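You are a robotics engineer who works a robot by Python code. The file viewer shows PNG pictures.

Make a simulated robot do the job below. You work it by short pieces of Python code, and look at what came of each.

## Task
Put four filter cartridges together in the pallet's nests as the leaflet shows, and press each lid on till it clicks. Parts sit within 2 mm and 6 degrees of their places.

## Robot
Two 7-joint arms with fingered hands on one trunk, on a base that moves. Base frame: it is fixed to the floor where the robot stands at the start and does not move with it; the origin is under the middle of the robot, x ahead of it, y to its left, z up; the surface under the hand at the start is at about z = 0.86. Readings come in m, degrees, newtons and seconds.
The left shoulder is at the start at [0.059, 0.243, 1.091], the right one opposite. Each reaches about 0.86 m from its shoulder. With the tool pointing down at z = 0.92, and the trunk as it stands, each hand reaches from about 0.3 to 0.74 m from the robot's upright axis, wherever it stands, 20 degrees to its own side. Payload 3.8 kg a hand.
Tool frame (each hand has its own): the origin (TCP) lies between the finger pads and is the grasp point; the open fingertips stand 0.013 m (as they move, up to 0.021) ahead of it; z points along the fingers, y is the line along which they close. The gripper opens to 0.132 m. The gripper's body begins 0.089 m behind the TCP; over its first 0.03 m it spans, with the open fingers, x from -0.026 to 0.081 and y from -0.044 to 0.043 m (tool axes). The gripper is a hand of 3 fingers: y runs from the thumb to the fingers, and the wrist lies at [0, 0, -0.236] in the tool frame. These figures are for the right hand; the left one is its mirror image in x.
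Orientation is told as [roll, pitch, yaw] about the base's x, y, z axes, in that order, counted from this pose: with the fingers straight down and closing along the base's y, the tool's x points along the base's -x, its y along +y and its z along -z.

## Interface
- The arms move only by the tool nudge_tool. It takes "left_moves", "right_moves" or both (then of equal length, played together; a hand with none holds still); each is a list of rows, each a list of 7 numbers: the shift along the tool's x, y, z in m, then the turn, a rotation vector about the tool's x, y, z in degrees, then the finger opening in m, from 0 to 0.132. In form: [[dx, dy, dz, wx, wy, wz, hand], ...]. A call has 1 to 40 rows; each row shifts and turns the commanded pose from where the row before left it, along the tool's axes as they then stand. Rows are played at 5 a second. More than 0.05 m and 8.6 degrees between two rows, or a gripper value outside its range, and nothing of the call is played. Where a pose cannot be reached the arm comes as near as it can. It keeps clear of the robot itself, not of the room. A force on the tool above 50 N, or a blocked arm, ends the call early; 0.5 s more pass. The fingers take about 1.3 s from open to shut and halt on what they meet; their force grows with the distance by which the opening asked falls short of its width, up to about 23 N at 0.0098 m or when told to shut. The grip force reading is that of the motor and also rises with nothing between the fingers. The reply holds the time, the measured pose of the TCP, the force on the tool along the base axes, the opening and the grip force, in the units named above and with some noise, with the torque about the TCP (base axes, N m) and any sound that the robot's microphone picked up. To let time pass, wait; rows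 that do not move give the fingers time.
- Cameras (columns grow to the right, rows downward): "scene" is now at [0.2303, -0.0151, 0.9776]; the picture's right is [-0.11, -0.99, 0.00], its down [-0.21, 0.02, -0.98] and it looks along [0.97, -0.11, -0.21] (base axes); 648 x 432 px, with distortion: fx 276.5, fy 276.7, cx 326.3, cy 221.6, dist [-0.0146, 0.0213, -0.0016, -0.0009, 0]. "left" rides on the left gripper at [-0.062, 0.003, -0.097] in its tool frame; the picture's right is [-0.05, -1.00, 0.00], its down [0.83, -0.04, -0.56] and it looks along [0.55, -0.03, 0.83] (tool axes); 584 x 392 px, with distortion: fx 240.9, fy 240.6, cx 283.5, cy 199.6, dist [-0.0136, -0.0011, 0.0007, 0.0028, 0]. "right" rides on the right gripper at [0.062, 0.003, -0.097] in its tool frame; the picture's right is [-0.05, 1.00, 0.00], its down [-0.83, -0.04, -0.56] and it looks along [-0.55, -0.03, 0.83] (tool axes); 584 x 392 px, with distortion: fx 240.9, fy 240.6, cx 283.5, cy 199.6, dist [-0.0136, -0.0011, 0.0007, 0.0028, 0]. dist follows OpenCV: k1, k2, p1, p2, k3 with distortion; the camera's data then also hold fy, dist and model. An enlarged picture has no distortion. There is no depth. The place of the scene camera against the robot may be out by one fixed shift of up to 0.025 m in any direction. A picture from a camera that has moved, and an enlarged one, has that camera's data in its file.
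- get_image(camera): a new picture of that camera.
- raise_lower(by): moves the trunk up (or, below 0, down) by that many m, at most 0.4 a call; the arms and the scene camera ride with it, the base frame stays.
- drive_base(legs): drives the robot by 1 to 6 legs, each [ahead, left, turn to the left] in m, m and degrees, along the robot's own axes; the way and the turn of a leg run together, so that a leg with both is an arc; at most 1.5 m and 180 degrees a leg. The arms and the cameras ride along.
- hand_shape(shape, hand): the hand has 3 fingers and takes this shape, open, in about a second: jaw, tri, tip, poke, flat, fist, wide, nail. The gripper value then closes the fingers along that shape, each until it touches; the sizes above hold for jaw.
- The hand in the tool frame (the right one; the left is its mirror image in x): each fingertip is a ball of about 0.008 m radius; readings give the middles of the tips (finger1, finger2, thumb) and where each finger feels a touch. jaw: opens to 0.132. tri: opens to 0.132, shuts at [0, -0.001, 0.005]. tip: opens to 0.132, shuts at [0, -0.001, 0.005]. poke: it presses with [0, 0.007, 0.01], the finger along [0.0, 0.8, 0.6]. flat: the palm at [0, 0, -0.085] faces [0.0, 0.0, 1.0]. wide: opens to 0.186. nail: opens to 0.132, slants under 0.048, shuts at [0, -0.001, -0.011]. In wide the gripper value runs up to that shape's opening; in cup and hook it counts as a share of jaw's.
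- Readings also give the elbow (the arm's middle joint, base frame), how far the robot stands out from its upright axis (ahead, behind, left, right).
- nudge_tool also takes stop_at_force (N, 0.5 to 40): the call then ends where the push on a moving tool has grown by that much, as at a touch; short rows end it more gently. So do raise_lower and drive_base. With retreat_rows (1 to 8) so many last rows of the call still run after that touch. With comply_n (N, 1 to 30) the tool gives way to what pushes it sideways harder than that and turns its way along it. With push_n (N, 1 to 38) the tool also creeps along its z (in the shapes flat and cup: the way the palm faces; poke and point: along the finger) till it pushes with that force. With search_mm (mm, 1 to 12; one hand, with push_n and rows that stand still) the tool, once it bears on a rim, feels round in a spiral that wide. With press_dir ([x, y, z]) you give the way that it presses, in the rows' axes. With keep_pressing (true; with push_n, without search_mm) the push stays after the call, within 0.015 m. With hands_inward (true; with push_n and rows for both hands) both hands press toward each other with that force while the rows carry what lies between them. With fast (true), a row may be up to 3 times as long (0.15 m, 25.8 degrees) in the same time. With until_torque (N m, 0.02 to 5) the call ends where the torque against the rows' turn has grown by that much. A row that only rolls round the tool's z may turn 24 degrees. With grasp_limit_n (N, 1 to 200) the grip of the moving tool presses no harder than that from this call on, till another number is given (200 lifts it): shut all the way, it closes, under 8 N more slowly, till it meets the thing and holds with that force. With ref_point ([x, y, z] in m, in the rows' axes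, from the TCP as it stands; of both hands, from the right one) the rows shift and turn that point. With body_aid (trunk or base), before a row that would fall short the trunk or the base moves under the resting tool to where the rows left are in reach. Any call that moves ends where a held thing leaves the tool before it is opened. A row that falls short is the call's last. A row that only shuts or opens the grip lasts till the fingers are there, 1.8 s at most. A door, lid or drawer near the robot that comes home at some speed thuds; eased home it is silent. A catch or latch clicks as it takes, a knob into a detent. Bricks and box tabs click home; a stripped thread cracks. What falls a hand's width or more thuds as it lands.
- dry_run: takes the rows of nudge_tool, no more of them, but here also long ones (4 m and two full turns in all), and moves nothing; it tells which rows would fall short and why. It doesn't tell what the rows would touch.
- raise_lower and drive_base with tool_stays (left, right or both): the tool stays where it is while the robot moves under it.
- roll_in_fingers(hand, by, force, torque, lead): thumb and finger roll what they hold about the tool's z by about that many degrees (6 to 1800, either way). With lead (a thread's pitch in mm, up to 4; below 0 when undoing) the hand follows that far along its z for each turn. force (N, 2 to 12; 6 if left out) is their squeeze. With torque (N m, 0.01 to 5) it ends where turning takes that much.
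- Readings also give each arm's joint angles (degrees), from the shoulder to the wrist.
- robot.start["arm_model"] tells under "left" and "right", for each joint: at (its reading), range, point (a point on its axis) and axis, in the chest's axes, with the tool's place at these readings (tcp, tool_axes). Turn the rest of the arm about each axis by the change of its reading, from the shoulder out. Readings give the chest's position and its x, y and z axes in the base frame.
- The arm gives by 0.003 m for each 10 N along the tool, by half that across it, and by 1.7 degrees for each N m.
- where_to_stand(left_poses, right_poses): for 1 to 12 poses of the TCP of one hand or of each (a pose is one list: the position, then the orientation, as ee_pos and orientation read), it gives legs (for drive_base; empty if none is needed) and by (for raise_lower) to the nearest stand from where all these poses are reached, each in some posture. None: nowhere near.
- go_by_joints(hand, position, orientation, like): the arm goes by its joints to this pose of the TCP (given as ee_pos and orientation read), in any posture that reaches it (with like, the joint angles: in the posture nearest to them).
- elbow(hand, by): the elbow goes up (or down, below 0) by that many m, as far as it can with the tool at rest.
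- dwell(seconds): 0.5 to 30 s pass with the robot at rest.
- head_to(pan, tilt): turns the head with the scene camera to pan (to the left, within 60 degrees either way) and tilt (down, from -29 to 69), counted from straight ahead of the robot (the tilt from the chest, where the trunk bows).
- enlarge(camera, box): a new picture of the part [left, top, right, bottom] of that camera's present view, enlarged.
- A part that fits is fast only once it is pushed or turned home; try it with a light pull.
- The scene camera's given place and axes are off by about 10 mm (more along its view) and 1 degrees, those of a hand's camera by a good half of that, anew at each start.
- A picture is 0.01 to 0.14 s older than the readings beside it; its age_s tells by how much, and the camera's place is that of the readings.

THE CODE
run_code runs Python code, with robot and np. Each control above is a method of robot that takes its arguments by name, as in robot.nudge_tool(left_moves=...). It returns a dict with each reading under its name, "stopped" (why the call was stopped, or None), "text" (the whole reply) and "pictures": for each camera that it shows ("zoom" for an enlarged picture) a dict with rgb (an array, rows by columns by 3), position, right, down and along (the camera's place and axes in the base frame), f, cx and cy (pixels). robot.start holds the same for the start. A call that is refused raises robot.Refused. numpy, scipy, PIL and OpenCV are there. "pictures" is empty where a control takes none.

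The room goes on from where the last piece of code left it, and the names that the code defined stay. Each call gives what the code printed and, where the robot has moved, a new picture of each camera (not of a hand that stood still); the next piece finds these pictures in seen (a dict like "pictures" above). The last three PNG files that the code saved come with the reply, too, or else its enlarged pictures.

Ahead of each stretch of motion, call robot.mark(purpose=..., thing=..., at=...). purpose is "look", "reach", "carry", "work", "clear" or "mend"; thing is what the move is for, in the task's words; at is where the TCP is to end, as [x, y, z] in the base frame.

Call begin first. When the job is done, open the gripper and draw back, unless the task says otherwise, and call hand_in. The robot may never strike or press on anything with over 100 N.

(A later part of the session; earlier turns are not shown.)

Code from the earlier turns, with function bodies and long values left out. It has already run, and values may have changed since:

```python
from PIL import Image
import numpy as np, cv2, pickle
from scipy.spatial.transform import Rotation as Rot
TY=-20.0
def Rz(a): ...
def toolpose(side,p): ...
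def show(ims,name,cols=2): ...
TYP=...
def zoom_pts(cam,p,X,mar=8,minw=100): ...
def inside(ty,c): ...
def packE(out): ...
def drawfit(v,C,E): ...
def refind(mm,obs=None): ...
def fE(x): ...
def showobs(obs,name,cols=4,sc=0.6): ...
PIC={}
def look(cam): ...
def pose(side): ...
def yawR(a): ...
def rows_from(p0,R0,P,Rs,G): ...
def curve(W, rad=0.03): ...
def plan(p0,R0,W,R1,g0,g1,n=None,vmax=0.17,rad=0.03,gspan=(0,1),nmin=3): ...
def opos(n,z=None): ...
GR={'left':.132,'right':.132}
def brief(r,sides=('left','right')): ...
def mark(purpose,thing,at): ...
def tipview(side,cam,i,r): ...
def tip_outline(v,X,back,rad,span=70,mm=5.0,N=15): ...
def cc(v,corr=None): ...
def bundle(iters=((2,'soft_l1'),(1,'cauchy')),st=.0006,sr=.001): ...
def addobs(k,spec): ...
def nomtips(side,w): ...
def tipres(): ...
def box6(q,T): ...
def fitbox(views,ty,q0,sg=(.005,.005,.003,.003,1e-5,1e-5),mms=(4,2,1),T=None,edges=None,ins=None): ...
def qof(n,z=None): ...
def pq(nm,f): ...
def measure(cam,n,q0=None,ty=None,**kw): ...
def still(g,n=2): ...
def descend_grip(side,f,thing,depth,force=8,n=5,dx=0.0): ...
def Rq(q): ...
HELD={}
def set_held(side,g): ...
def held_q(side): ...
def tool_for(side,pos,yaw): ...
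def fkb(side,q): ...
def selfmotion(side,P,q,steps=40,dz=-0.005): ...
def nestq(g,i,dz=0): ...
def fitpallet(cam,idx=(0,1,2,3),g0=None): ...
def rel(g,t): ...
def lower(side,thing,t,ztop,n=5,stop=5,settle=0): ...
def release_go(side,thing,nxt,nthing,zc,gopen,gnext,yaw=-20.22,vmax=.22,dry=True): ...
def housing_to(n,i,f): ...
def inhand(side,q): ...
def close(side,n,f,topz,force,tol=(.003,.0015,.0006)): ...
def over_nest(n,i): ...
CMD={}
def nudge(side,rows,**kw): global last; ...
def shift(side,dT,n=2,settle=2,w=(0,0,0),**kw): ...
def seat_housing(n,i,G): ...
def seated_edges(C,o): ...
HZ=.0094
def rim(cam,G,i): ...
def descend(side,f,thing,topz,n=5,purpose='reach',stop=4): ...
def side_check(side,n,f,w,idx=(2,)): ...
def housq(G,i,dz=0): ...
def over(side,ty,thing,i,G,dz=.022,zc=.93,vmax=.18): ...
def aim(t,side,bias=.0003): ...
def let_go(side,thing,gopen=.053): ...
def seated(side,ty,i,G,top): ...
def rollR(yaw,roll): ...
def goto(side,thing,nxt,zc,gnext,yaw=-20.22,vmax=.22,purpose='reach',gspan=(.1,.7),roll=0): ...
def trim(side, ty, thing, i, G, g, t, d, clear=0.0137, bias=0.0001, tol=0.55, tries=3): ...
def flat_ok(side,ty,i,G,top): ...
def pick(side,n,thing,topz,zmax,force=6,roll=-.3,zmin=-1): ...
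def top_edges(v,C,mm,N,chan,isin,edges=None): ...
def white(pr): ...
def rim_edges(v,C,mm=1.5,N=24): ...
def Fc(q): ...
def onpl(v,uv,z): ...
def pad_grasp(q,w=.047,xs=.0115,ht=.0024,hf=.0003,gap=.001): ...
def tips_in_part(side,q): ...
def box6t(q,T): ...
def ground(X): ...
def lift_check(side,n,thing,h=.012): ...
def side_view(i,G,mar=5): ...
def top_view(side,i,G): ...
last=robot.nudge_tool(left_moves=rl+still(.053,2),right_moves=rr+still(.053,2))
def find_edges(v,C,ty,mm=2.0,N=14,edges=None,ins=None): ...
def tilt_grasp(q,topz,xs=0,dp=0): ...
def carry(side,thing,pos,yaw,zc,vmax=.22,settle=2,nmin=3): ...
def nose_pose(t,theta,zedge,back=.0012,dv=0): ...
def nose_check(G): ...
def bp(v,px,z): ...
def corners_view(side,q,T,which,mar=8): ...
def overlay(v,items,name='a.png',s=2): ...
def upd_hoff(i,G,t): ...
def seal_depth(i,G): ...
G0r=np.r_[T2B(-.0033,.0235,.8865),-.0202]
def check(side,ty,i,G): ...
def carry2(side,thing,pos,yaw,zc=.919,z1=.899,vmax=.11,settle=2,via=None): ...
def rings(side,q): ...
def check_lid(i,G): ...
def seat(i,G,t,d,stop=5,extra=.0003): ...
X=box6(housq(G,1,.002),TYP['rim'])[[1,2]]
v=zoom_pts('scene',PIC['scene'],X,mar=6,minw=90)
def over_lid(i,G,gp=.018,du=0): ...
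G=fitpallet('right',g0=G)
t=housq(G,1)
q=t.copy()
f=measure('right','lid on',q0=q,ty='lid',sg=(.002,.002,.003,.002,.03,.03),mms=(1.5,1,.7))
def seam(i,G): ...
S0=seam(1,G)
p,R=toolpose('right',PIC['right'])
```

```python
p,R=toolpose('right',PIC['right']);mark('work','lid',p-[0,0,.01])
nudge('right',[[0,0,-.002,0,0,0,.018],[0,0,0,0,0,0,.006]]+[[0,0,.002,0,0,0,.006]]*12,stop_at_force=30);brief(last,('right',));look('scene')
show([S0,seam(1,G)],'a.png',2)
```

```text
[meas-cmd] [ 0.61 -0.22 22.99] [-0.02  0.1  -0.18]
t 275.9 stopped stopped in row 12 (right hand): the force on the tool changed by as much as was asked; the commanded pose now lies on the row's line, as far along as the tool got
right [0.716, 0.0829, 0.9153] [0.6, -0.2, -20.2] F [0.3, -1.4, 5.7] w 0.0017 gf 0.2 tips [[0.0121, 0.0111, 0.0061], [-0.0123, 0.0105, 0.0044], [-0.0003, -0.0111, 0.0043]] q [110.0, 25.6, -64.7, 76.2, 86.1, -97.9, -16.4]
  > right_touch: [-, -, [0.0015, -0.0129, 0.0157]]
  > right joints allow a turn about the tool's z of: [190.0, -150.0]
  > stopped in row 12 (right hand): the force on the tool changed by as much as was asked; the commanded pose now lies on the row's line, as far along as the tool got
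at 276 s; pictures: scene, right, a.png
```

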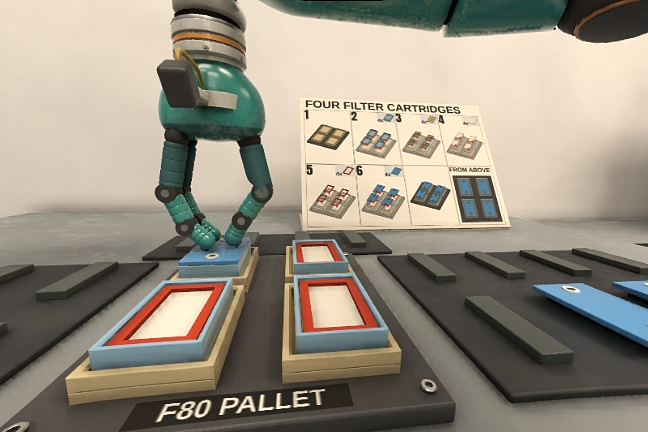

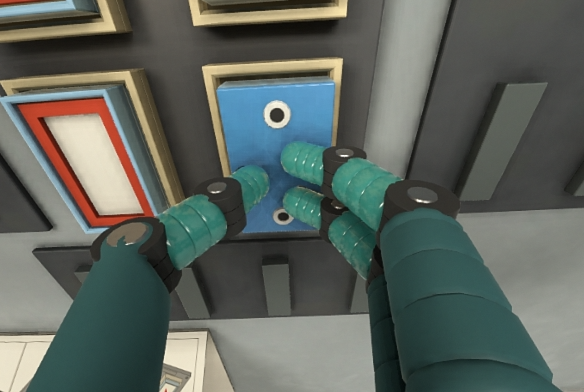

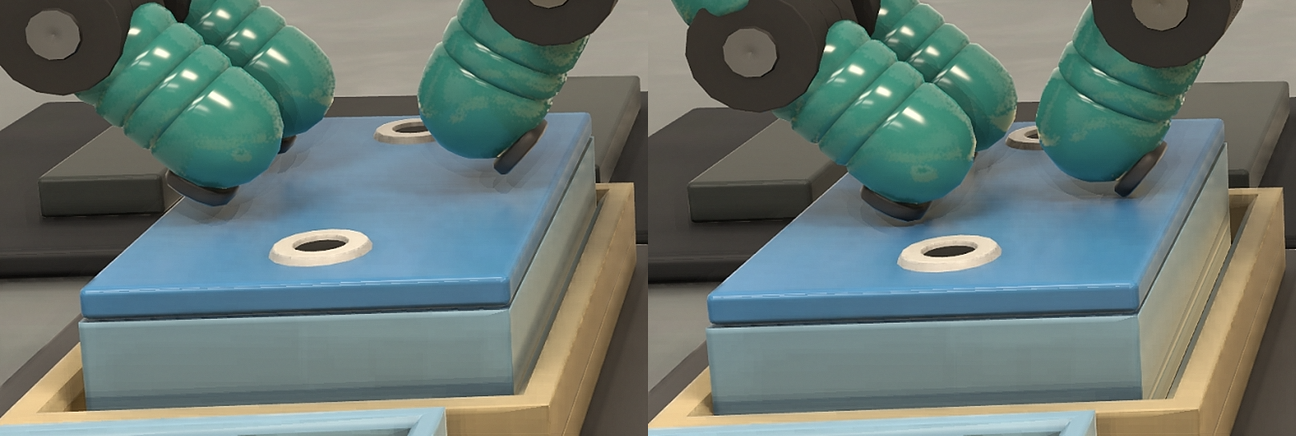

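```python
def lid_on(i,G,q0=None):
    n=nestq(G,i,HZ);q=housq(G,i,.0037) if q0 is None else q0
    f=measure('right','lid on',q0=q,ty='lid',sg=(.003,.003,.001,.002,.01,.01),mms=(3,1.5,1,.7));rel(f['q'],n);return f
G=fitpallet('right',g0=G);f=lid_on(1,G);q=f['q']
p,R=toolpose('right',PIC['right']);R1=rollR(q[3]*1000,-.8);tgt=q[:3]+[0,0,.0036]
up=np.r_[tgt[:2],p[2]+.003]
r1=plan(p,R,[p+[0,0,.003],up],R1,.006,.006,n=2,rad=.001);r1[1][6]=.03
r2=plan(up,R1,[tgt],R1,.059,.059,n=4)
mark('reach','lid',tgt);nudge('right',r1+still(.059,1)+r2+still(.059,1),stop_at_force=9);brief(last,('right',));look('scene')
G=fitpallet('right',g0=G);f=lid_on(1,G,q);print(inhand('right',f['q']))
show(f['ims']+[seam(1,G)],'a.png',2)
```

```text
pallet [ -3.06  23.33 887.35] -20.28 n {0: 50, 1: 58, 2: 25, 3: 30} med 0.09
lid on uvz [ 52.66  72.52 900.24] yaw -20.21 tilt [-0.1   0.39] sd [0.04 0.07 0.09 0.16] n 60 med 0.022
rel mm [1.48 1.46 3.49] yaw 0.07 tilt [-0.1   0.39]
   [meas-cmd] [-0.16  0.46 -4.26] [-0.03 -0.1   0.1 ]
t 278.5 stopped None
right [0.7168, 0.0871, 0.9006] [0.7, -0.2, -20.3] F [-0.4, -0.2, 0.5] w 0.0587 gf 0.0 tips [[0.0117, 0.0373, 0.0044], [-0.0123, 0.0369, 0.005], [-0.0002, -0.0391, 0.0032]] q [108.7, 25.0, -65.3, 76.4, 85.0, -96.7, -16.2]
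  > right joints allow a turn about the tool's z of: [190.0, -150.0]
pallet [ -3.18  23.31 885.26] -20.2 n {0: 61, 1: 75, 2: 19, 3: 30} med 0.073
lid on uvz [ 52.53  71.95 898.18] yaw -19.95 tilt [0.01 0.33] sd [0.03 0.03 0.07 0.06] n 84 med 0.023
rel mm [1.54 0.83 3.52] yaw 0.25 tilt [0.01 0.33]
(array([-0.    , -0.001 ,  0.0014]), array([ 0.7537,  0.4335, -0.1563]))
at 279 s; pictures: scene, right, a.png
```

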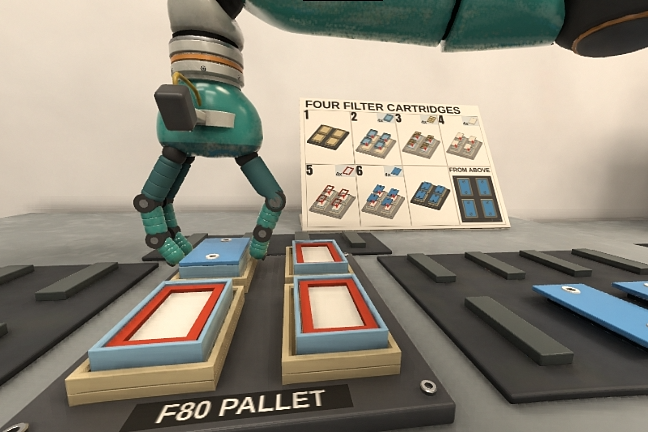

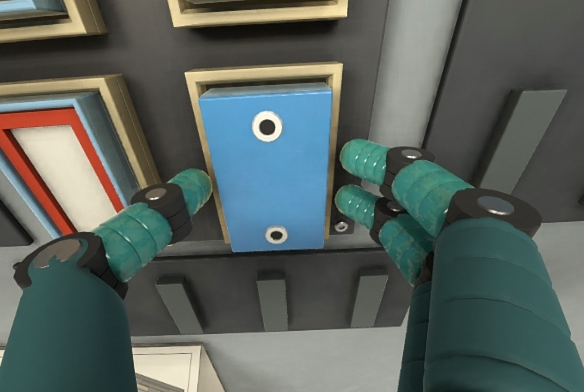

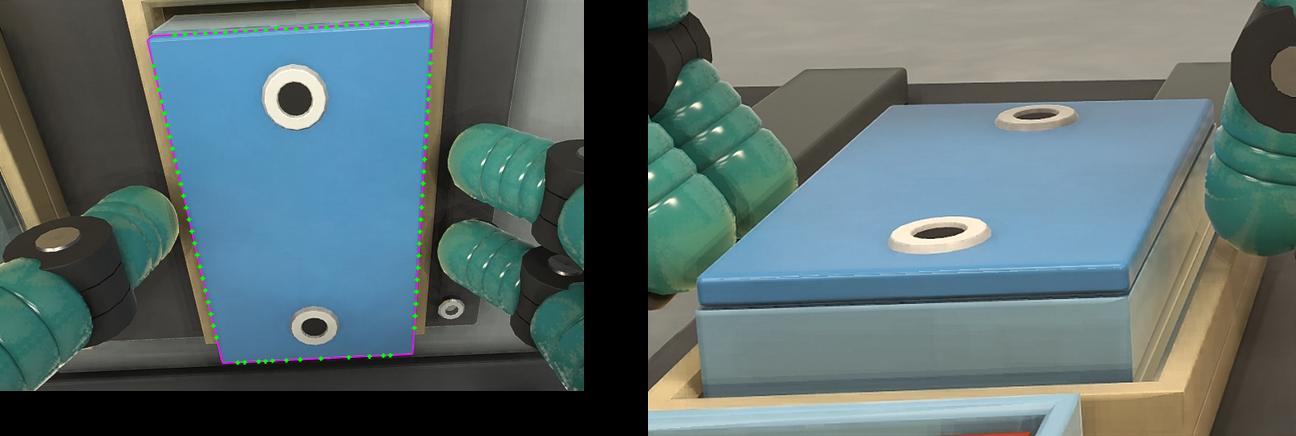

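```python
S1=seam(1,G)
mark('reach','lid',pose('right')[0]+[0,0,.0023])
nudge('right',[[0,-.0006,-.0023,0,0,0,.053]]+still(0.,3),grasp_limit_n=2.5);brief(last,('right',));look('scene')
f=lid_on(1,G,f['q']);set_held('right',f);S2=seam(1,G)
if last['right_finger_force']>1.3:
    mark('work','lid',pose('right')[0]+[0,0,.004])
    nudge('right',[[0,0,-.001,0,0,0,0]]*4+still(0.,3),stop_at_force=5);brief(last,('right',));look('scene')
show([S2,seam(1,G)],'a.png',2)
```

```text
[meas-cmd] [-0.    0.14 -3.69] [-0.19 -0.15 -0.07]
t 279.8 stopped None
right [0.7156, 0.0853, 0.902] [0.6, -0.2, -20.3] F [0.3, 0.3, 0.0] w 0.0467 gf 2.2 tips [[0.0119, 0.0322, 0.0047], [-0.0122, 0.0313, 0.0058], [-0.0002, -0.0333, 0.0036]] q [108.8, 25.2, -65.1, 76.5, 85.2, -96.9, -16.1]
  > left_mean force: [0.5, -0.4, 0.37]
  > right_mean force: [0.18, 0.15, 0.2]
  > right_touch: [[0.0123, 0.025, 0.005], [-0.0107, 0.0252, 0.0056], [0.0003, -0.0252, 0.0045]]
  > right joints allow a turn about the tool's z of: [190.0, -150.0]
lid on uvz [ 52.76  71.75 899.3 ] yaw -20.54 tilt [-0.06  0.25] sd [0.04 0.03 0.08 0.06] n 76 med 0.026
rel mm [1.77 0.63 4.64] yaw -0.34 tilt [-0.06  0.25]
in hand mm [-0.09 -0.32  3.14] rot [0.67 0.4  0.26]
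   [meas-cmd] [ 0.83 -0.15 -3.76] [-0.15 -0.09  0.02]
t 281.4 stopped None
right [0.7156, 0.0861, 0.9068] [0.6, -0.1, -20.3] F [-0.5, 0.0, 0.4] w 0.0467 gf 2.2 tips [[0.0119, 0.0322, 0.0047], [-0.0122, 0.0313, 0.0058], [-0.0002, -0.0333, 0.0036]] q [109.1, 25.2, -64.9, 76.3, 85.4, -97.3, -16.2]
  > left_mean force: [0.2, -0.4, 0.08]
  > right_mean force: [-0.01, -0.42, -0.69]
  > right_touch: [[0.012, 0.0248, 0.0061], [-0.0111, 0.0252, 0.0056], [-0.0004, -0.0255, 0.0047]]
  > right joints allow a turn about the tool's z of: [190.0, -150.0]
at 281 s; pictures: scene, right, a.png
```

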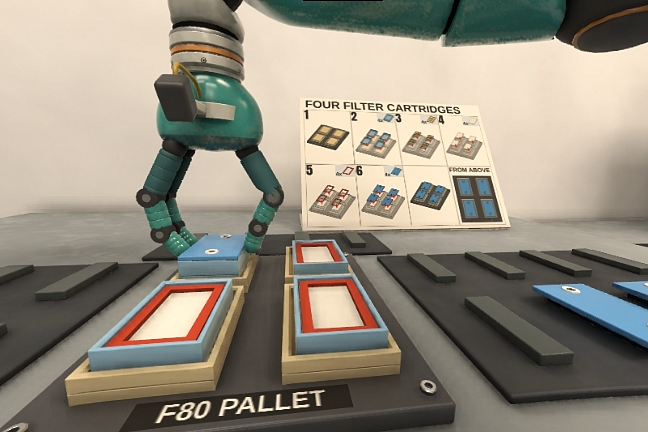

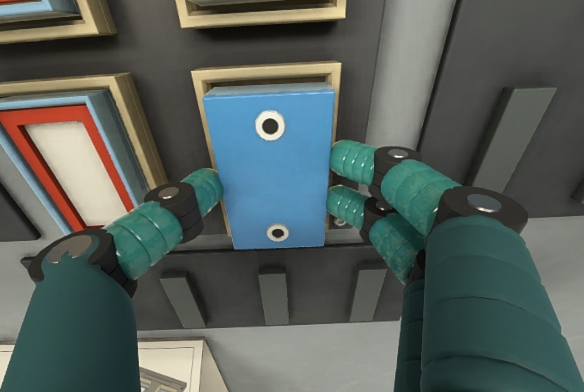

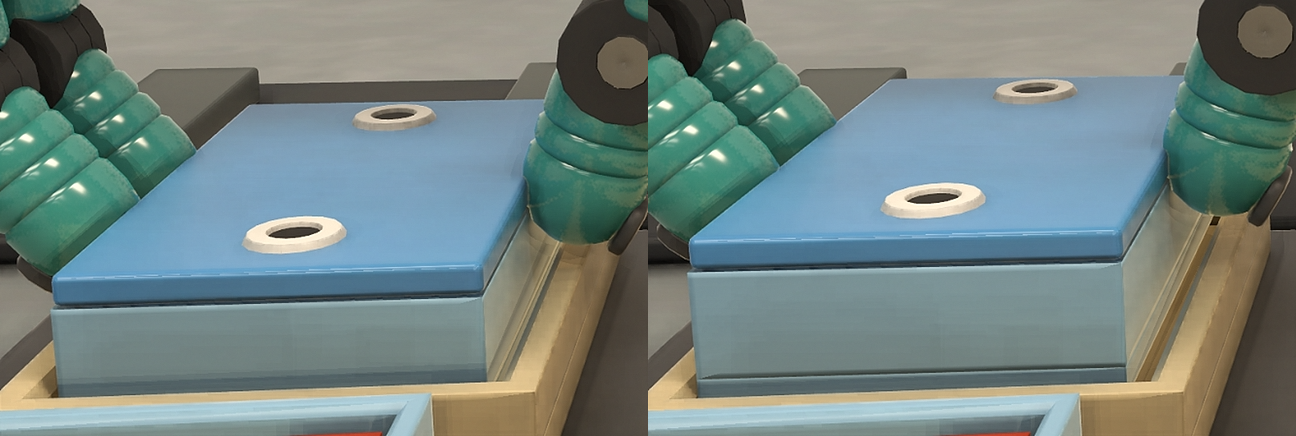

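```python
def set_back(i,G,bias=.0003):
    G=fitpallet('right',g0=G);f=lid_on(i,G,held_q('right'));n=nestq(G,i,HZ+.0036);q=f['q']
    p,R=toolpose('right',PIC['right']);e=n[:3]-q[:3]+Rz(TY)@np.array([bias,0,0]);print('e',(e@Rz(TY)*1000).round(2))
    W=[p+[e[0],e[1],.4*e[2]],p+[e[0],e[1],e[2]-.0012]]
    mark('carry','cartridge',W[-1]);nudge('right',plan(p,R,W,R,0,0,n=4,rad=.001)+still(0.,1),stop_at_force=3.5);brief(last,('right',))
    let_go('right','cartridge',.060);G=fitpallet('right',g0=G);f=lid_on(i,G,n);return G,f
G,f=set_back(1,G)
show(f['ims']+[seam(1,G)],'a.png',2)
```

```text
pallet [ -2.04  22.24 884.75] -20.2 n {0: 67, 1: 54, 2: 23, 3: 30} med 0.015
lid on uvz [ 53.6   71.54 903.33] yaw -20.46 tilt [0.25 0.68] sd [0.04 0.04 0.08 0.07] n 75 med 0.025
rel mm [1.47 1.49 9.18] yaw -0.26 tilt [0.25 0.68]
e [-1.17 -1.49 -5.58]
   [meas-cmd] [-0.14  0.   -2.1 ] [-0.1  -0.16 -0.03]
t 282.6 stopped None
right [0.7138, 0.0853, 0.9022] [0.7, -0.2, -20.3] F [-0.4, 0.6, 3.4] w 0.047 gf 2.1 tips [[0.0117, 0.0302, 0.0052], [-0.0122, 0.0313, 0.0058], [0.0, -0.0325, 0.0044]] q [108.4, 25.4, -65.1, 77.1, 85.0, -96.9, -15.9]
  > right_touch: [[0.012, 0.0254, 0.0042], [-0.0108, 0.0251, 0.0054], [0.0002, -0.0247, 0.0048]]
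  > right joints allow a turn about the tool's z of: [190.0, -150.0]
   [meas-cmd] [-0.19  0.36 -3.13] [-0.15 -0.13  0.09]
pallet [ -2.96  23.47 887.08] -20.18 n {0: 60, 1: 74, 2: 23, 3: 30} med 0.072
lid on uvz [ 51.33  70.51 899.93] yaw -20.42 tilt [-0.03  0.28] sd [0.03 0.03 0.07 0.06] n 92 med 0.024
rel mm [ 0.15 -0.79  3.45] yaw -0.24 tilt [-0.03  0.28]
at 284 s; pictures: scene, right, a.png
```

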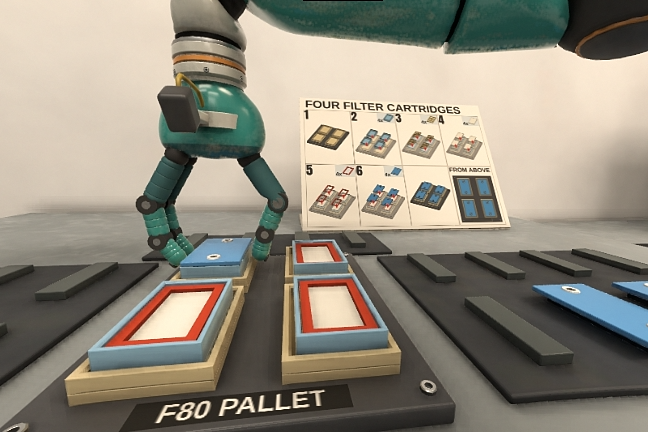

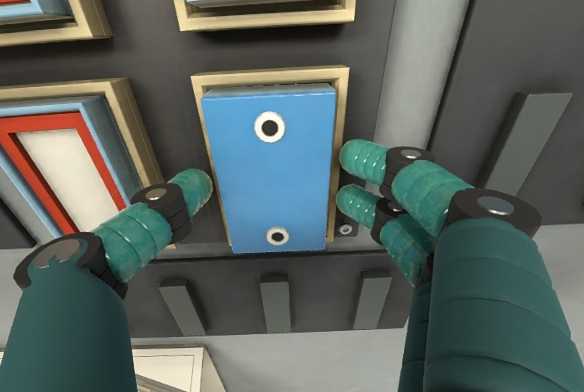

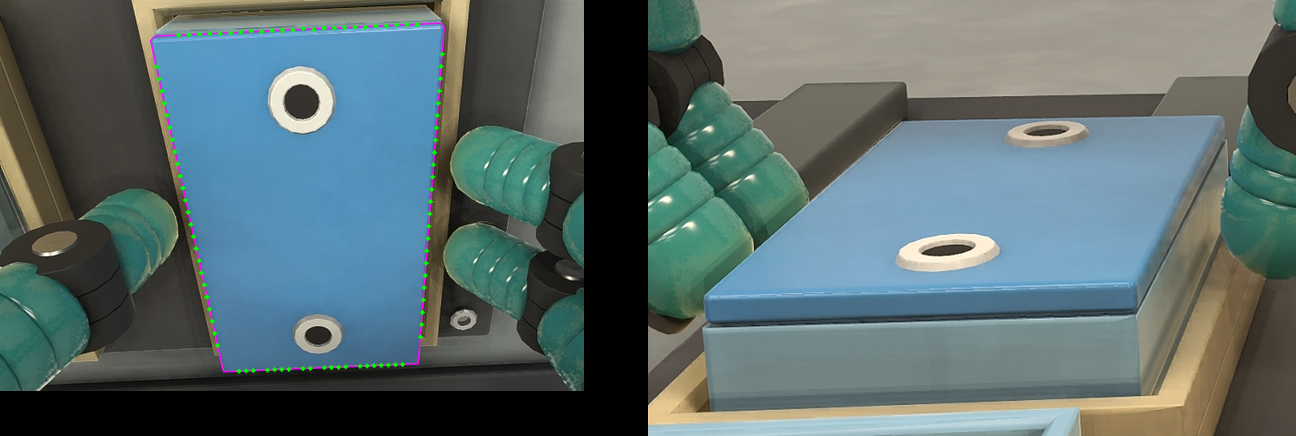

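```python
def leave_to(thing,nxt,gnext=.062,zc=.926,roll=-.7,vmax=.22,purpose='reach'):
    side='right';p,R=toolpose(side,PIC[side])
    W=[np.r_[p[:2],zc+.004],np.r_[nxt[:2],max(zc,nxt[2])],nxt]
    rows=plan(p,R,W,rollR(-20.22,roll),GR[side],gnext,vmax=vmax,rad=.016,gspan=(.1,.7))
    P=[];pp,RR=p,R
    for r in rows: pp=pp+RR@np.array(r[:3]);RR=RR@Rot.from_rotvec(np.radians(r[3:6])).as_matrix();P.append((pp-p)@Rz(TY)*1000)
    print(np.round(P[:5],1).tolist())
    tx=robot.dry_run(right_moves=rows)['text']
    if 'every row' not in tx: raise RuntimeError(tx)
    return rows
rows=leave_to('lid',opos('lid1',.910))
```

```text
[[0.0, 0.0, 6.1], [-0.7, -1.8, 22.8], [-8.8, -23.6, 29.5], [-20.2, -54.3, 29.1], [-33.4, -89.6, 28.6]]
at 284 s; pictures: scene
```

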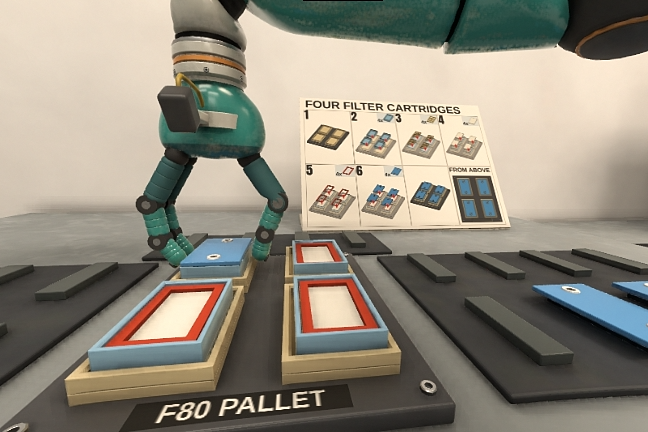

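```python
def run_to(rows,thing,nxt,purpose='reach'):
    mark(purpose,thing,nxt);nudge('right',rows+still(rows[-1][6],2));look('scene')
    if last['stopped'] or 'out of reach' in last['text']: brief(last,('right',));raise RuntimeError('stopped')
run_to(rows,'lid',opos('lid1',.910))
g=pick('right','lid1','lid',.0030,.0036,zmin=.0022,roll=-.7,force=6)
RREF=rings('right',g['q']);print(RREF.round(2))
show(g['ims']+[zoom_pts('scene',PIC['scene'],box6(g['q'],TYP['lid']),mar=14)['rgb']],'a.png',2)
```

```text
[meas-cmd] [-1.58  0.58 -3.81] [0.02 0.11 0.09]
lid1 uvz [ -63.37 -236.57  880.56] yaw -20.3 tilt [-0.  0.] sd [0.03 0.03 0.07 0.06] n 85 med 0.048
   [meas-cmd] [ 0.21 -0.24 -3.39] [0.07 0.19 0.24]
  F -0.2 None None
lid1 uvz [ -62.76 -236.96  880.94] yaw -20.2 tilt [-0.04  0.01] sd [0.03 0.03 0.07 0.06] n 88 med 0.016
  before closing [1.22 0.41 3.05] [ 0.78 -0.07  0.04]
   [meas-cmd] [ 0.17 -0.4  -3.38] [0.05 0.18 0.24]
t 289.8 stopped None
right [0.5021, -0.1652, 0.8823] [0.9, 0.1, -20.0] F [0.2, -0.8, 0.1] w 0.0467 gf 6.2 tips [[0.0121, 0.0307, 0.0047], [-0.012, 0.0312, 0.0047], [0.0001, -0.0324, 0.0039]] q [81.0, 82.8, -51.8, 128.3, 93.0, -89.7, -24.4]
  > left_mean force: [-0.05, -0.02, 0.07]
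  > right_mean force: [-0.02, 0.01, -0.11]
  > right_touch: [[0.012, 0.0251, 0.0049], [-0.011, 0.0243, 0.0054], [-0.0005, -0.0247, 0.0044]]
  > right joints allow a turn about the tool's z of: [190.0, -140.0]
lid1 uvz [ -62.77 -237.43  881.39] yaw -20.53 tilt [-0.11 -0.69] sd [0.03 0.04 0.08 0.07] n 76 med 0.015
in hand mm [1.19 0.1  2.61] rot [ 0.84 -0.77  0.37]
[[-27.98  -0.01   0.5 ]
 [ 28.69   0.1    0.5 ]]
at 290 s; pictures: scene, right, a.png
```

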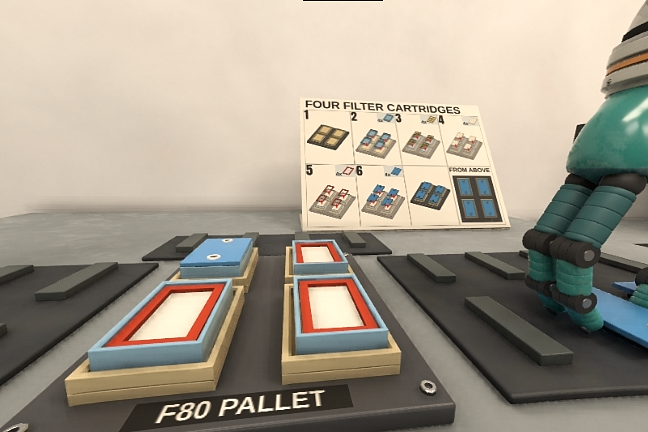

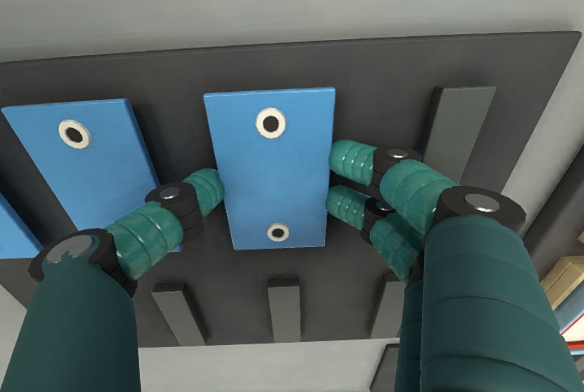

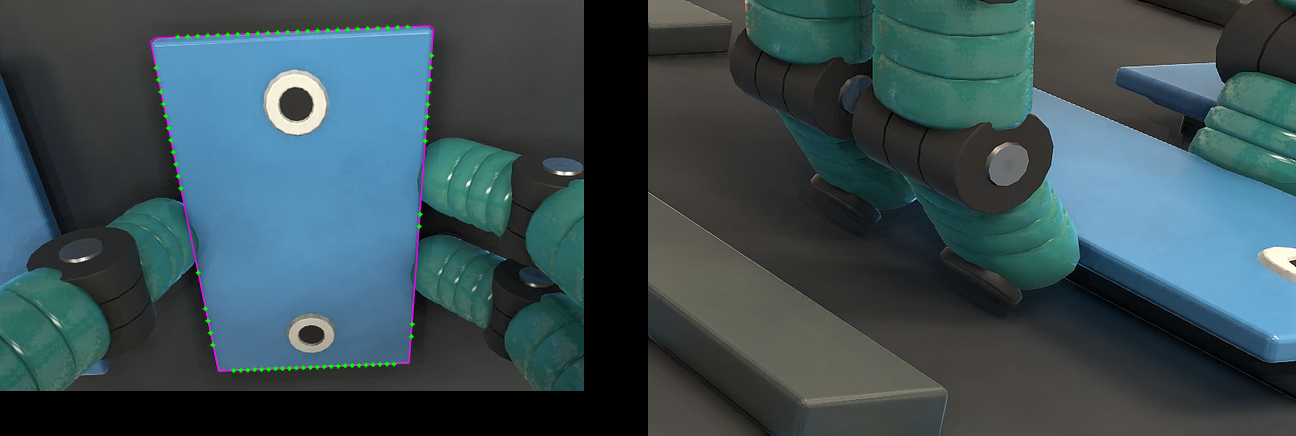

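```python
t=housq(G0r,3,.0145);carry2('right','lid',t[:3],t[3]*1000,vmax=.115,zc=.92,z1=.902)
g,G,t,d=check_lid(3,G0r);rel(held_q('right'),t)
v=zoom_pts('right',PIC['right'],box6(t,TYP['nest']),mar=5)
show(g['ims']+[overlay(v,[(t,(0,255,0),TYP['rim']),(nestq(G,3),(255,0,255),TYP['nest'])],name=None,s=1),side_view(3,G,mar=14)],'a.png',2)
```

```text
[meas-cmd] [ 0.1   0.14 -4.46] [ 0.3  -0.29 -0.19]
t 294.8 stopped None
right [0.6147, 0.1225, 0.9121] [1.1, 0.2, -19.7] F [0.8, 0.1, -0.2] w 0.0458 gf 5.7 tips [[0.0121, 0.0307, 0.0047], [-0.012, 0.0312, 0.0047], [0.0001, -0.0324, 0.0039]] q [107.0, 28.5, -63.9, 101.2, 88.4, -98.7, 4.6]
  > left_mean force: [-0.38, 0.06, -0.01]
  > right_mean force: [0.21, 0.13, -0.17]
  > right_touch: [[0.0122, 0.0248, 0.0041], [-0.0119, 0.0247, 0.0046], [-0.0002, -0.0248, 0.004]]
  > right joints allow a turn about the tool's z of: [170.0, -170.0]
at-target mm [ 1.1444  0.5366 -1.3432] [ 0.07 -0.53 -0.43]
lid uvz [-56.54  72.39 908.47] yaw -20.02 tilt [ 0.49 -0.5 ] sd [0.04 0.04 0.08 0.07] n 75 med 0.019
  in-hand change [ 0.22 -0.29 -0.57] 0.08 [ 0.24 -0.04]
  rings vs held [[0.04, -0.37], [-0.17, -0.29]] vs fit [[-0.02, -0.06], [0.09, -0.06]]
pallet [ -2.86  23.43 886.32] -20.18 n {0: 47, 1: 47, 2: 62, 3: 61} med 0.045
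rel mm [ 0.96  0.35 12.76] yaw -0.37 tilt [ 0.49 -0.5 ]
rel mm [ 0.75  0.64 13.33] yaw -0.45 tilt [ 0.25 -0.47]
at 295 s; pictures: scene, right, a.png
```

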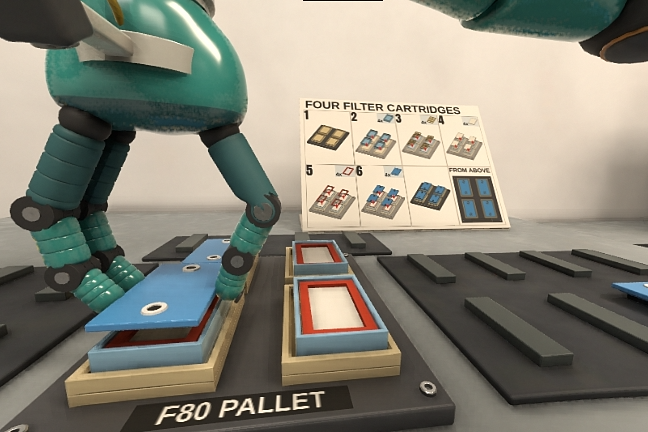

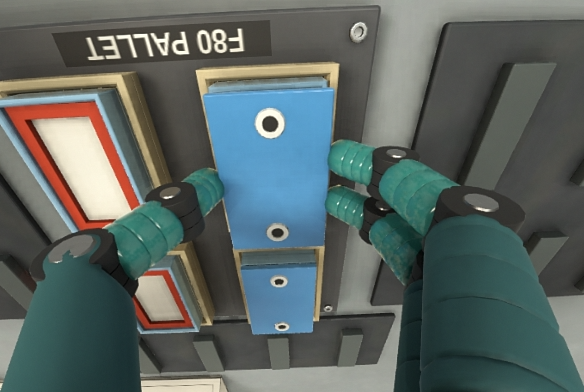

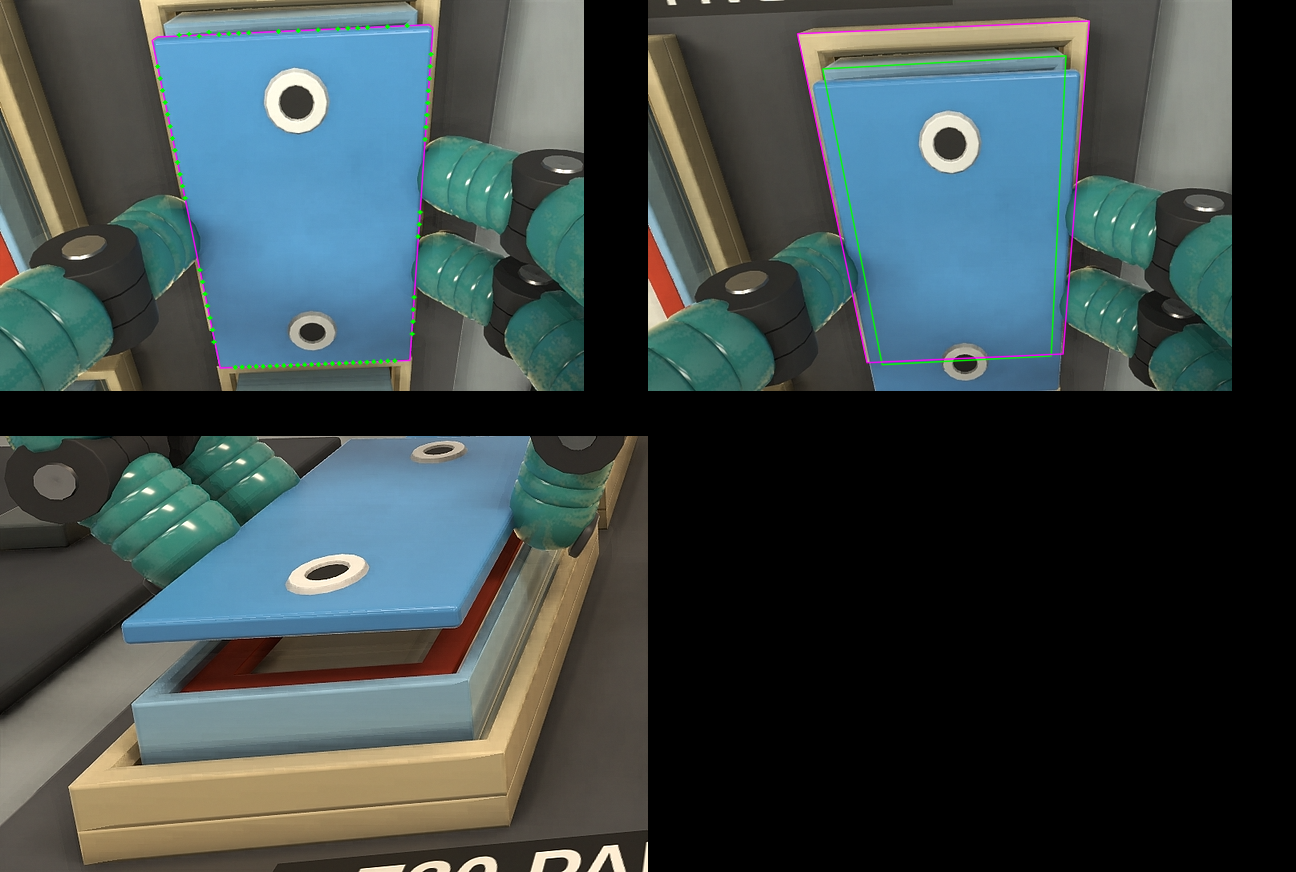

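```python
def seat(i,G,t,stop=7,extra=.0022):
    p,R=toolpose('right',PIC['right']);tgt,R1=tool_for('right',t[:3]+[0,0,.0036],t[3]*1000)
    mid=tgt+[0,0,.6*(p[2]-tgt[2])]
    rows=plan(p,R,[mid],R1,0,0,n=2)+plan(mid,R1,[tgt-[0,0,extra]],R1,0,0,n=5)
    mark('work','lid',tgt);nudge('right',rows+still(0.,2),stop_at_force=stop);brief(last,('right',));look('scene')
    hq=held_q('right');print('  rings vs held',(rings('right',hq)-RREF)[:,:2].round(2).tolist())
    G=fitpallet('right',g0=G);t=housq(G,i);d=rel(hq,t);return G,t,d
set_held('right',g);CMD.clear()
G,t,d=seat(3,G,t)
show([top_view('right',3,G),seam(3,G)],'a.png',2)
```

```text
in hand mm [ 0.97 -0.2   3.17] rot [ 0.6  -0.8   0.29]
   [meas-cmd] [0.54 0.87 3.84] [ 0.1  -0.09  0.18]
t 296.8 stopped None
right [0.6121, 0.1231, 0.9037] [0.7, 0.8, -19.2] F [-0.4, -0.1, 2.8] w 0.0459 gf 5.8 tips [[0.0121, 0.0307, 0.0047], [-0.012, 0.0312, 0.0047], [0.0001, -0.0324, 0.0039]] q [106.2, 28.1, -64.5, 100.9, 88.0, -98.4, 3.9]
  > left_mean force: [0.37, 0.12, -0.43]
  > right_mean force: [0.16, -0.03, 2.72]
  > right_touch: [[0.0124, 0.0255, 0.0051], [-0.0108, 0.0248, 0.0053], [-0.0009, -0.0251, 0.0043]]
  > right joints allow a turn about the tool's z of: [170.0, -170.0]
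  rings vs held [[0.2, -0.09], [0.67, -0.07]]
pallet [ -2.15  24.34 887.81] -20.13 n {0: 27, 1: 54, 2: 65, 3: 63} med 0.05
rel mm [-0.12  0.01  3.74] yaw 0.13 tilt [ 0.1  -0.09]
at 297 s; pictures: scene, right, a.png
```

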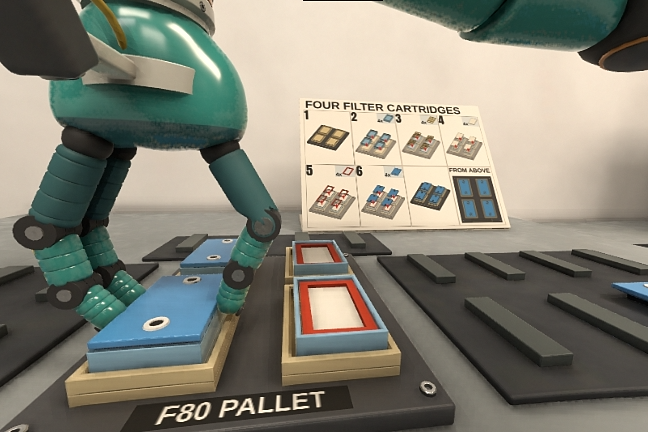

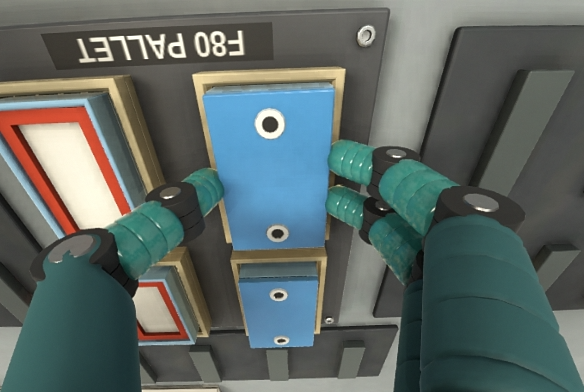

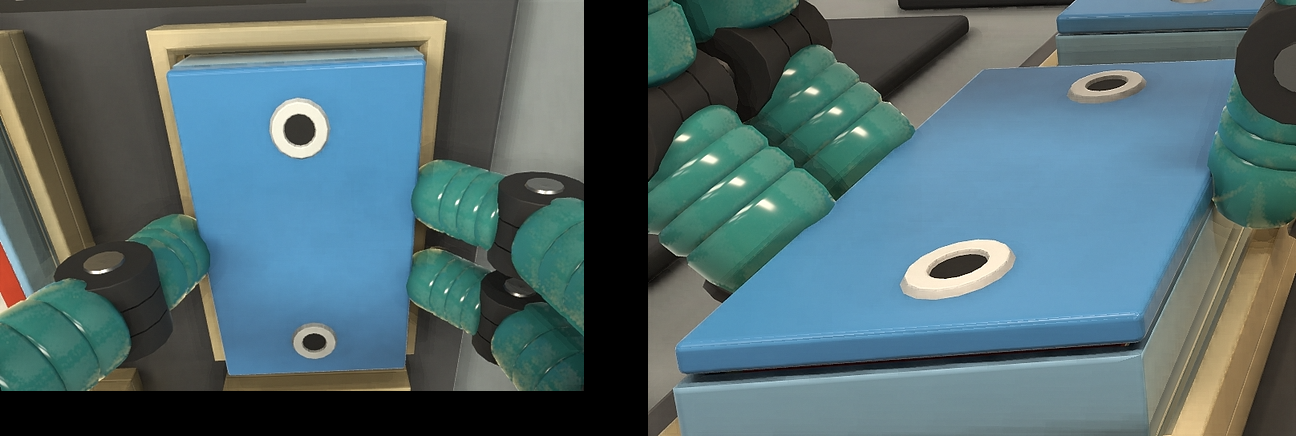

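```python
mark('work','lid',pose('right')[0]-[0,0,.002])
nudge('right',[[0,0,.001,0,0,0,0]]*3+still(0.,2),stop_at_force=6);brief(last,('right',));look('scene')
hq=held_q('right');print('  rings vs held',(rings('right',hq)-RREF)[:,:2].round(2).tolist())
show([top_view('right',3,G),seam(3,G)],'a.png',2)
```

```text
[meas-cmd] [ 0.13 -0.42  4.14] [ 0.19 -0.1   0.11]
t 298.0 stopped None
right [0.6131, 0.123, 0.9012] [0.7, 0.6, -19.2] F [-0.6, -0.3, 6.5] w 0.0458 gf 6.1 tips [[0.0121, 0.0307, 0.0047], [-0.012, 0.0312, 0.0047], [0.0008, -0.0311, 0.0035]] q [106.0, 28.0, -64.7, 100.9, 87.7, -98.2, 3.9]
  > left_mean force: [0.05, -0.16, -0.2]
  > right_mean force: [-0.32, -0.78, 5.4]
  > right_touch: [[0.0112, 0.0251, 0.0057], [-0.0109, 0.0253, 0.0054], [-0.0001, -0.0248, 0.0041]]
  > right joints allow a turn about the tool's z of: [170.0, -170.0]
  > heard: snap
  rings vs held [[0.55, 0.1], [1.66, 0.2]]
at 298 s; pictures: scene, a.png
```

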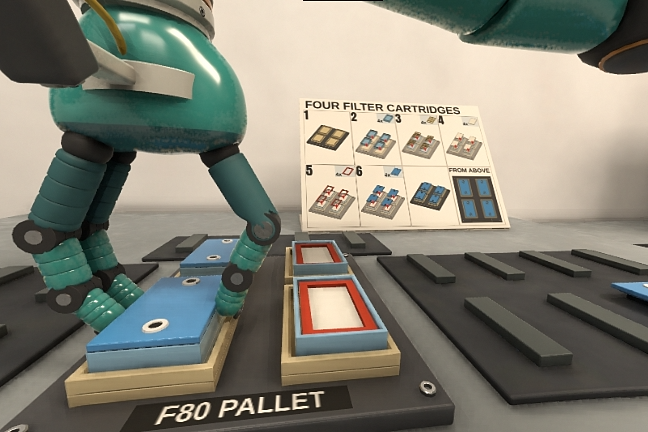

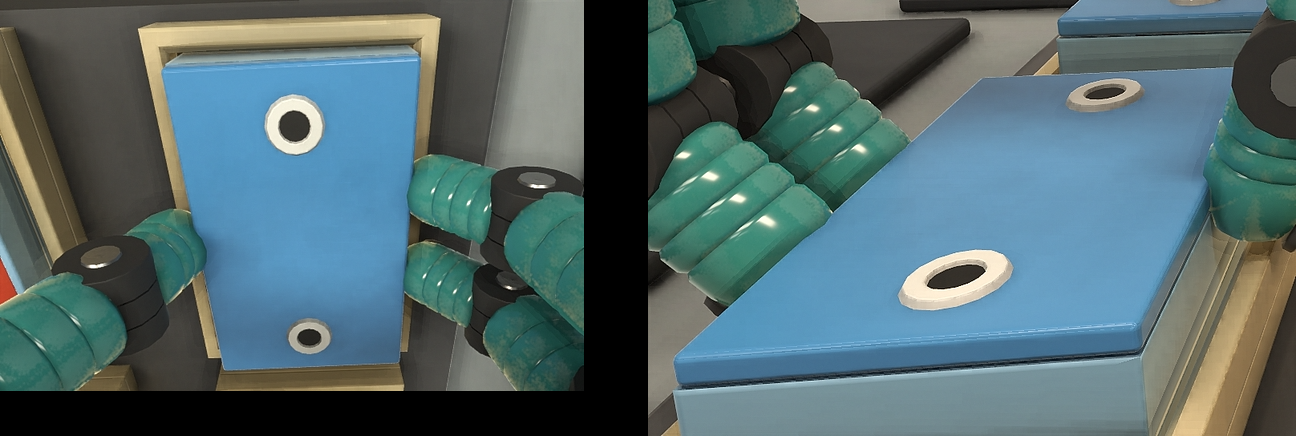

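```python
def pull_check(i,G,rise):
    p,R=toolpose('right',PIC['right']);mark('work','lid',p+[0,0,rise+.004])
    nudge('right',still(.053,1)+[[0,0,-rise,0,0,0,.053]]+still(0.,3),grasp_limit_n=2.5);brief(last,('right',));look('scene')
    G=fitpallet('right',g0=G);f=lid_on(i,G);set_held('right',f);S2=seam(i,G)
    assert last['right_finger_force']>1.3 and HELD['right'][0][2]<.0046
    nudge('right',[[0,0,-.001,0,0,0,0]]*4+still(0.,2),stop_at_force=5);brief(last,('right',));look('scene')
    return G,[S2,seam(i,G)]
G,ims=pull_check(3,G,.0036);show(ims,'a.png',2)
```

```text
[meas-cmd] [-0.87  0.85  1.01] [0.16 0.12 0.1 ]
t 300.9 stopped None
right [0.6134, 0.1234, 0.9026] [0.6, 0.8, -19.2] F [0.4, 0.4, -0.4] w 0.0474 gf 2.5 tips [[0.0118, 0.0326, 0.0049], [-0.0123, 0.0329, 0.0045], [0.0006, -0.0318, 0.0044]] q [106.2, 28.0, -64.6, 100.9, 87.9, -98.4, 3.9]
  > left_mean force: [-0.04, 0.1, -0.28]
  > right_mean force: [0.07, -0.04, 0.22]
  > right_touch: [[0.0117, 0.0251, 0.0058], [-0.0125, 0.0255, 0.005], [0.0003, -0.0258, 0.0041]]
  > right joints allow a turn about the tool's z of: [170.0, -170.0]
pallet [ -3.48  24.13 886.74] -20.22 n {0: 27, 1: 54, 2: 62, 3: 62} med 0.069
lid on uvz [-58.19  73.27 899.75] yaw -19.44 tilt [0.1 0.1] sd [0.03 0.03 0.07 0.06] n 81 med 0.015
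rel mm [-0.9   0.93  3.61] yaw 0.78 tilt [0.1 0.1]
in hand mm [0.82 0.2  2.16] rot [ 0.66 -0.81  0.18]
   [meas-cmd] [-0.95 -0.61  1.26] [-0.15 -0.01  0.19]
t 302.2 stopped None
right [0.6123, 0.1233, 0.906] [0.6, 0.8, -19.2] F [-0.1, -0.4, -0.6] w 0.0474 gf 2.6 tips [[0.0118, 0.0326, 0.0049], [-0.0123, 0.0329, 0.0045], [0.0006, -0.0318, 0.0044]] q [106.5, 28.2, -64.2, 101.1, 88.3, -98.8, 4.1]
  > left_mean force: [0.17, -0.21, -0.27]
  > right_mean force: [0.03, -0.02, -0.59]
  > right_touch: [[0.0116, 0.0251, 0.0063], [-0.0125, 0.025, 0.0052], [-0.0003, -0.0256, 0.0044]]
  > right joints allow a turn about the tool's z of: [170.0, -170.0]
at 302 s; pictures: scene, right, a.png
```

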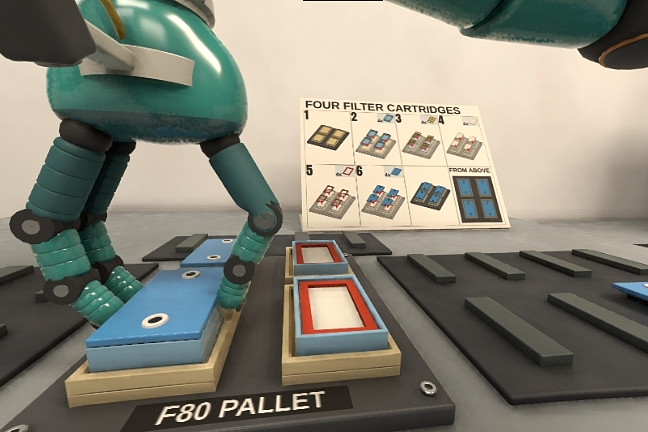

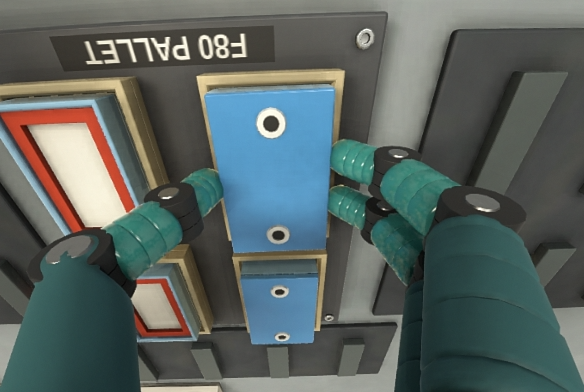

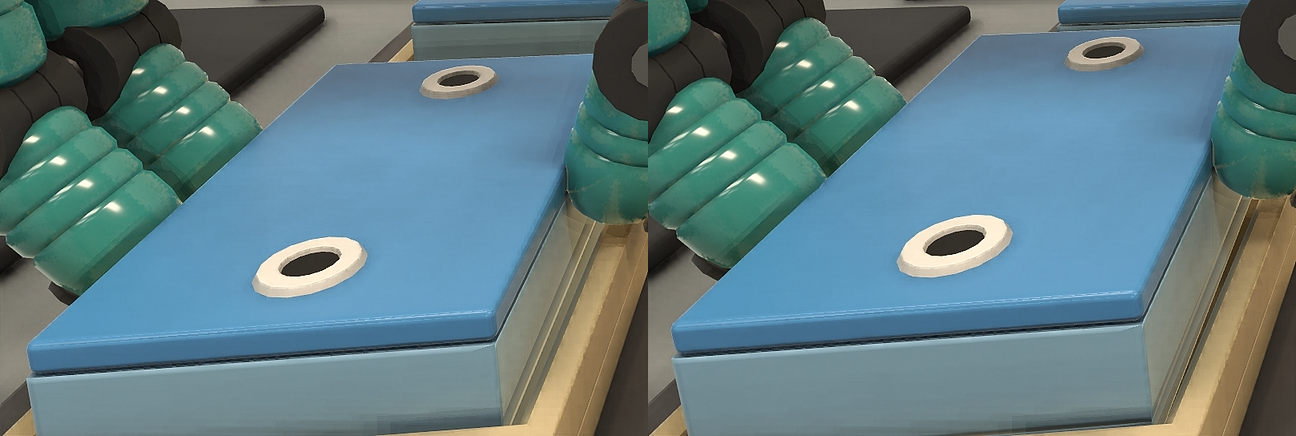

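```python
def set_back(i,G,bias=.0002):
    G=fitpallet('right',g0=G);f=lid_on(i,G,held_q('right'));n=nestq(G,i,HZ+.0036);q=f['q']
    p,R=toolpose('right',PIC['right']);e=n[:3]-q[:3]+Rz(TY)@np.array([bias,0,0]);dy=(n[3]-q[3])*1000;print('e',(e@Rz(TY)*1000).round(2),dy)
    e[:2]*=.8
    W=[p+[e[0],e[1],.4*e[2]],p+[e[0],e[1],e[2]-.001]]
    mark('carry','cartridge',W[-1]);nudge('right',plan(p,R,W,Rz(dy if abs(dy)>.4 else 0)@R,0,0,n=4,rad=.001)+still(0.,1),stop_at_force=3.5);brief(last,('right',))
    let_go('right','cartridge',.060);G=fitpallet('right',g0=G);f=lid_on(i,G,n);return G,f
G,f=set_back(3,G)
show(f['ims']+[seam(3,G)],'a.png',2)
rows=leave_to('lid',opos('lid2',.910))
```

```text
pallet [ -2.6   23.27 886.66] -20.1 n {0: 33, 1: 48, 2: 67, 3: 63} med 0.036
lid on uvz [-57.75  71.75 903.77] yaw -19.47 tilt [-0.37 -1.69] sd [0.23 0.09 0.11 0.08] n 61 med 0.014
rel mm [-1.23  0.39  7.71] yaw 0.63 tilt [-0.37 -1.69]
e [ 1.43 -0.39 -4.11] -0.6259031025585248
   [meas-cmd] [-0.15 -0.    1.72] [0.12 0.5  0.3 ]
t 303.4 stopped None
right [0.614, 0.1239, 0.9005] [0.7, 1.3, -19.7] F [0.2, -0.1, 0.5] w 0.0474 gf 2.2 tips [[0.0118, 0.0326, 0.0049], [-0.0123, 0.0329, 0.0045], [0.0006, -0.0318, 0.0044]] q [105.9, 28.1, -64.4, 100.5, 88.1, -98.4, 3.9]
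  > right_touch: [[0.0118, 0.0249, 0.0062], [-0.0105, 0.0255, 0.0052], [-0.0002, -0.025, 0.0045]]
  > right joints allow a turn about the tool's z of: [170.0, -170.0]
   [meas-cmd] [ 0.01 -0.12  1.64] [0.09 0.48 0.29]
pallet [ -2.04  23.52 886.89] -20.16 n {0: 38, 1: 54, 2: 62, 3: 76} med 0.044
lid on uvz [-56.24  72.08 899.68] yaw -19.93 tilt [0.04 0.07] sd [0.04 0.03 0.07 0.06] n 84 med 0.015
rel mm [-0.33  0.41  3.39] yaw 0.23 tilt [0.04 0.07]
[[0.0, 0.0, 5.4], [-0.0, -1.3, 20.3], [-0.4, -21.3, 28.4], [-1.0, -51.3, 28.1], [-1.8, -86.6, 27.7]]
at 305 s; pictures: scene, right, a.png
```

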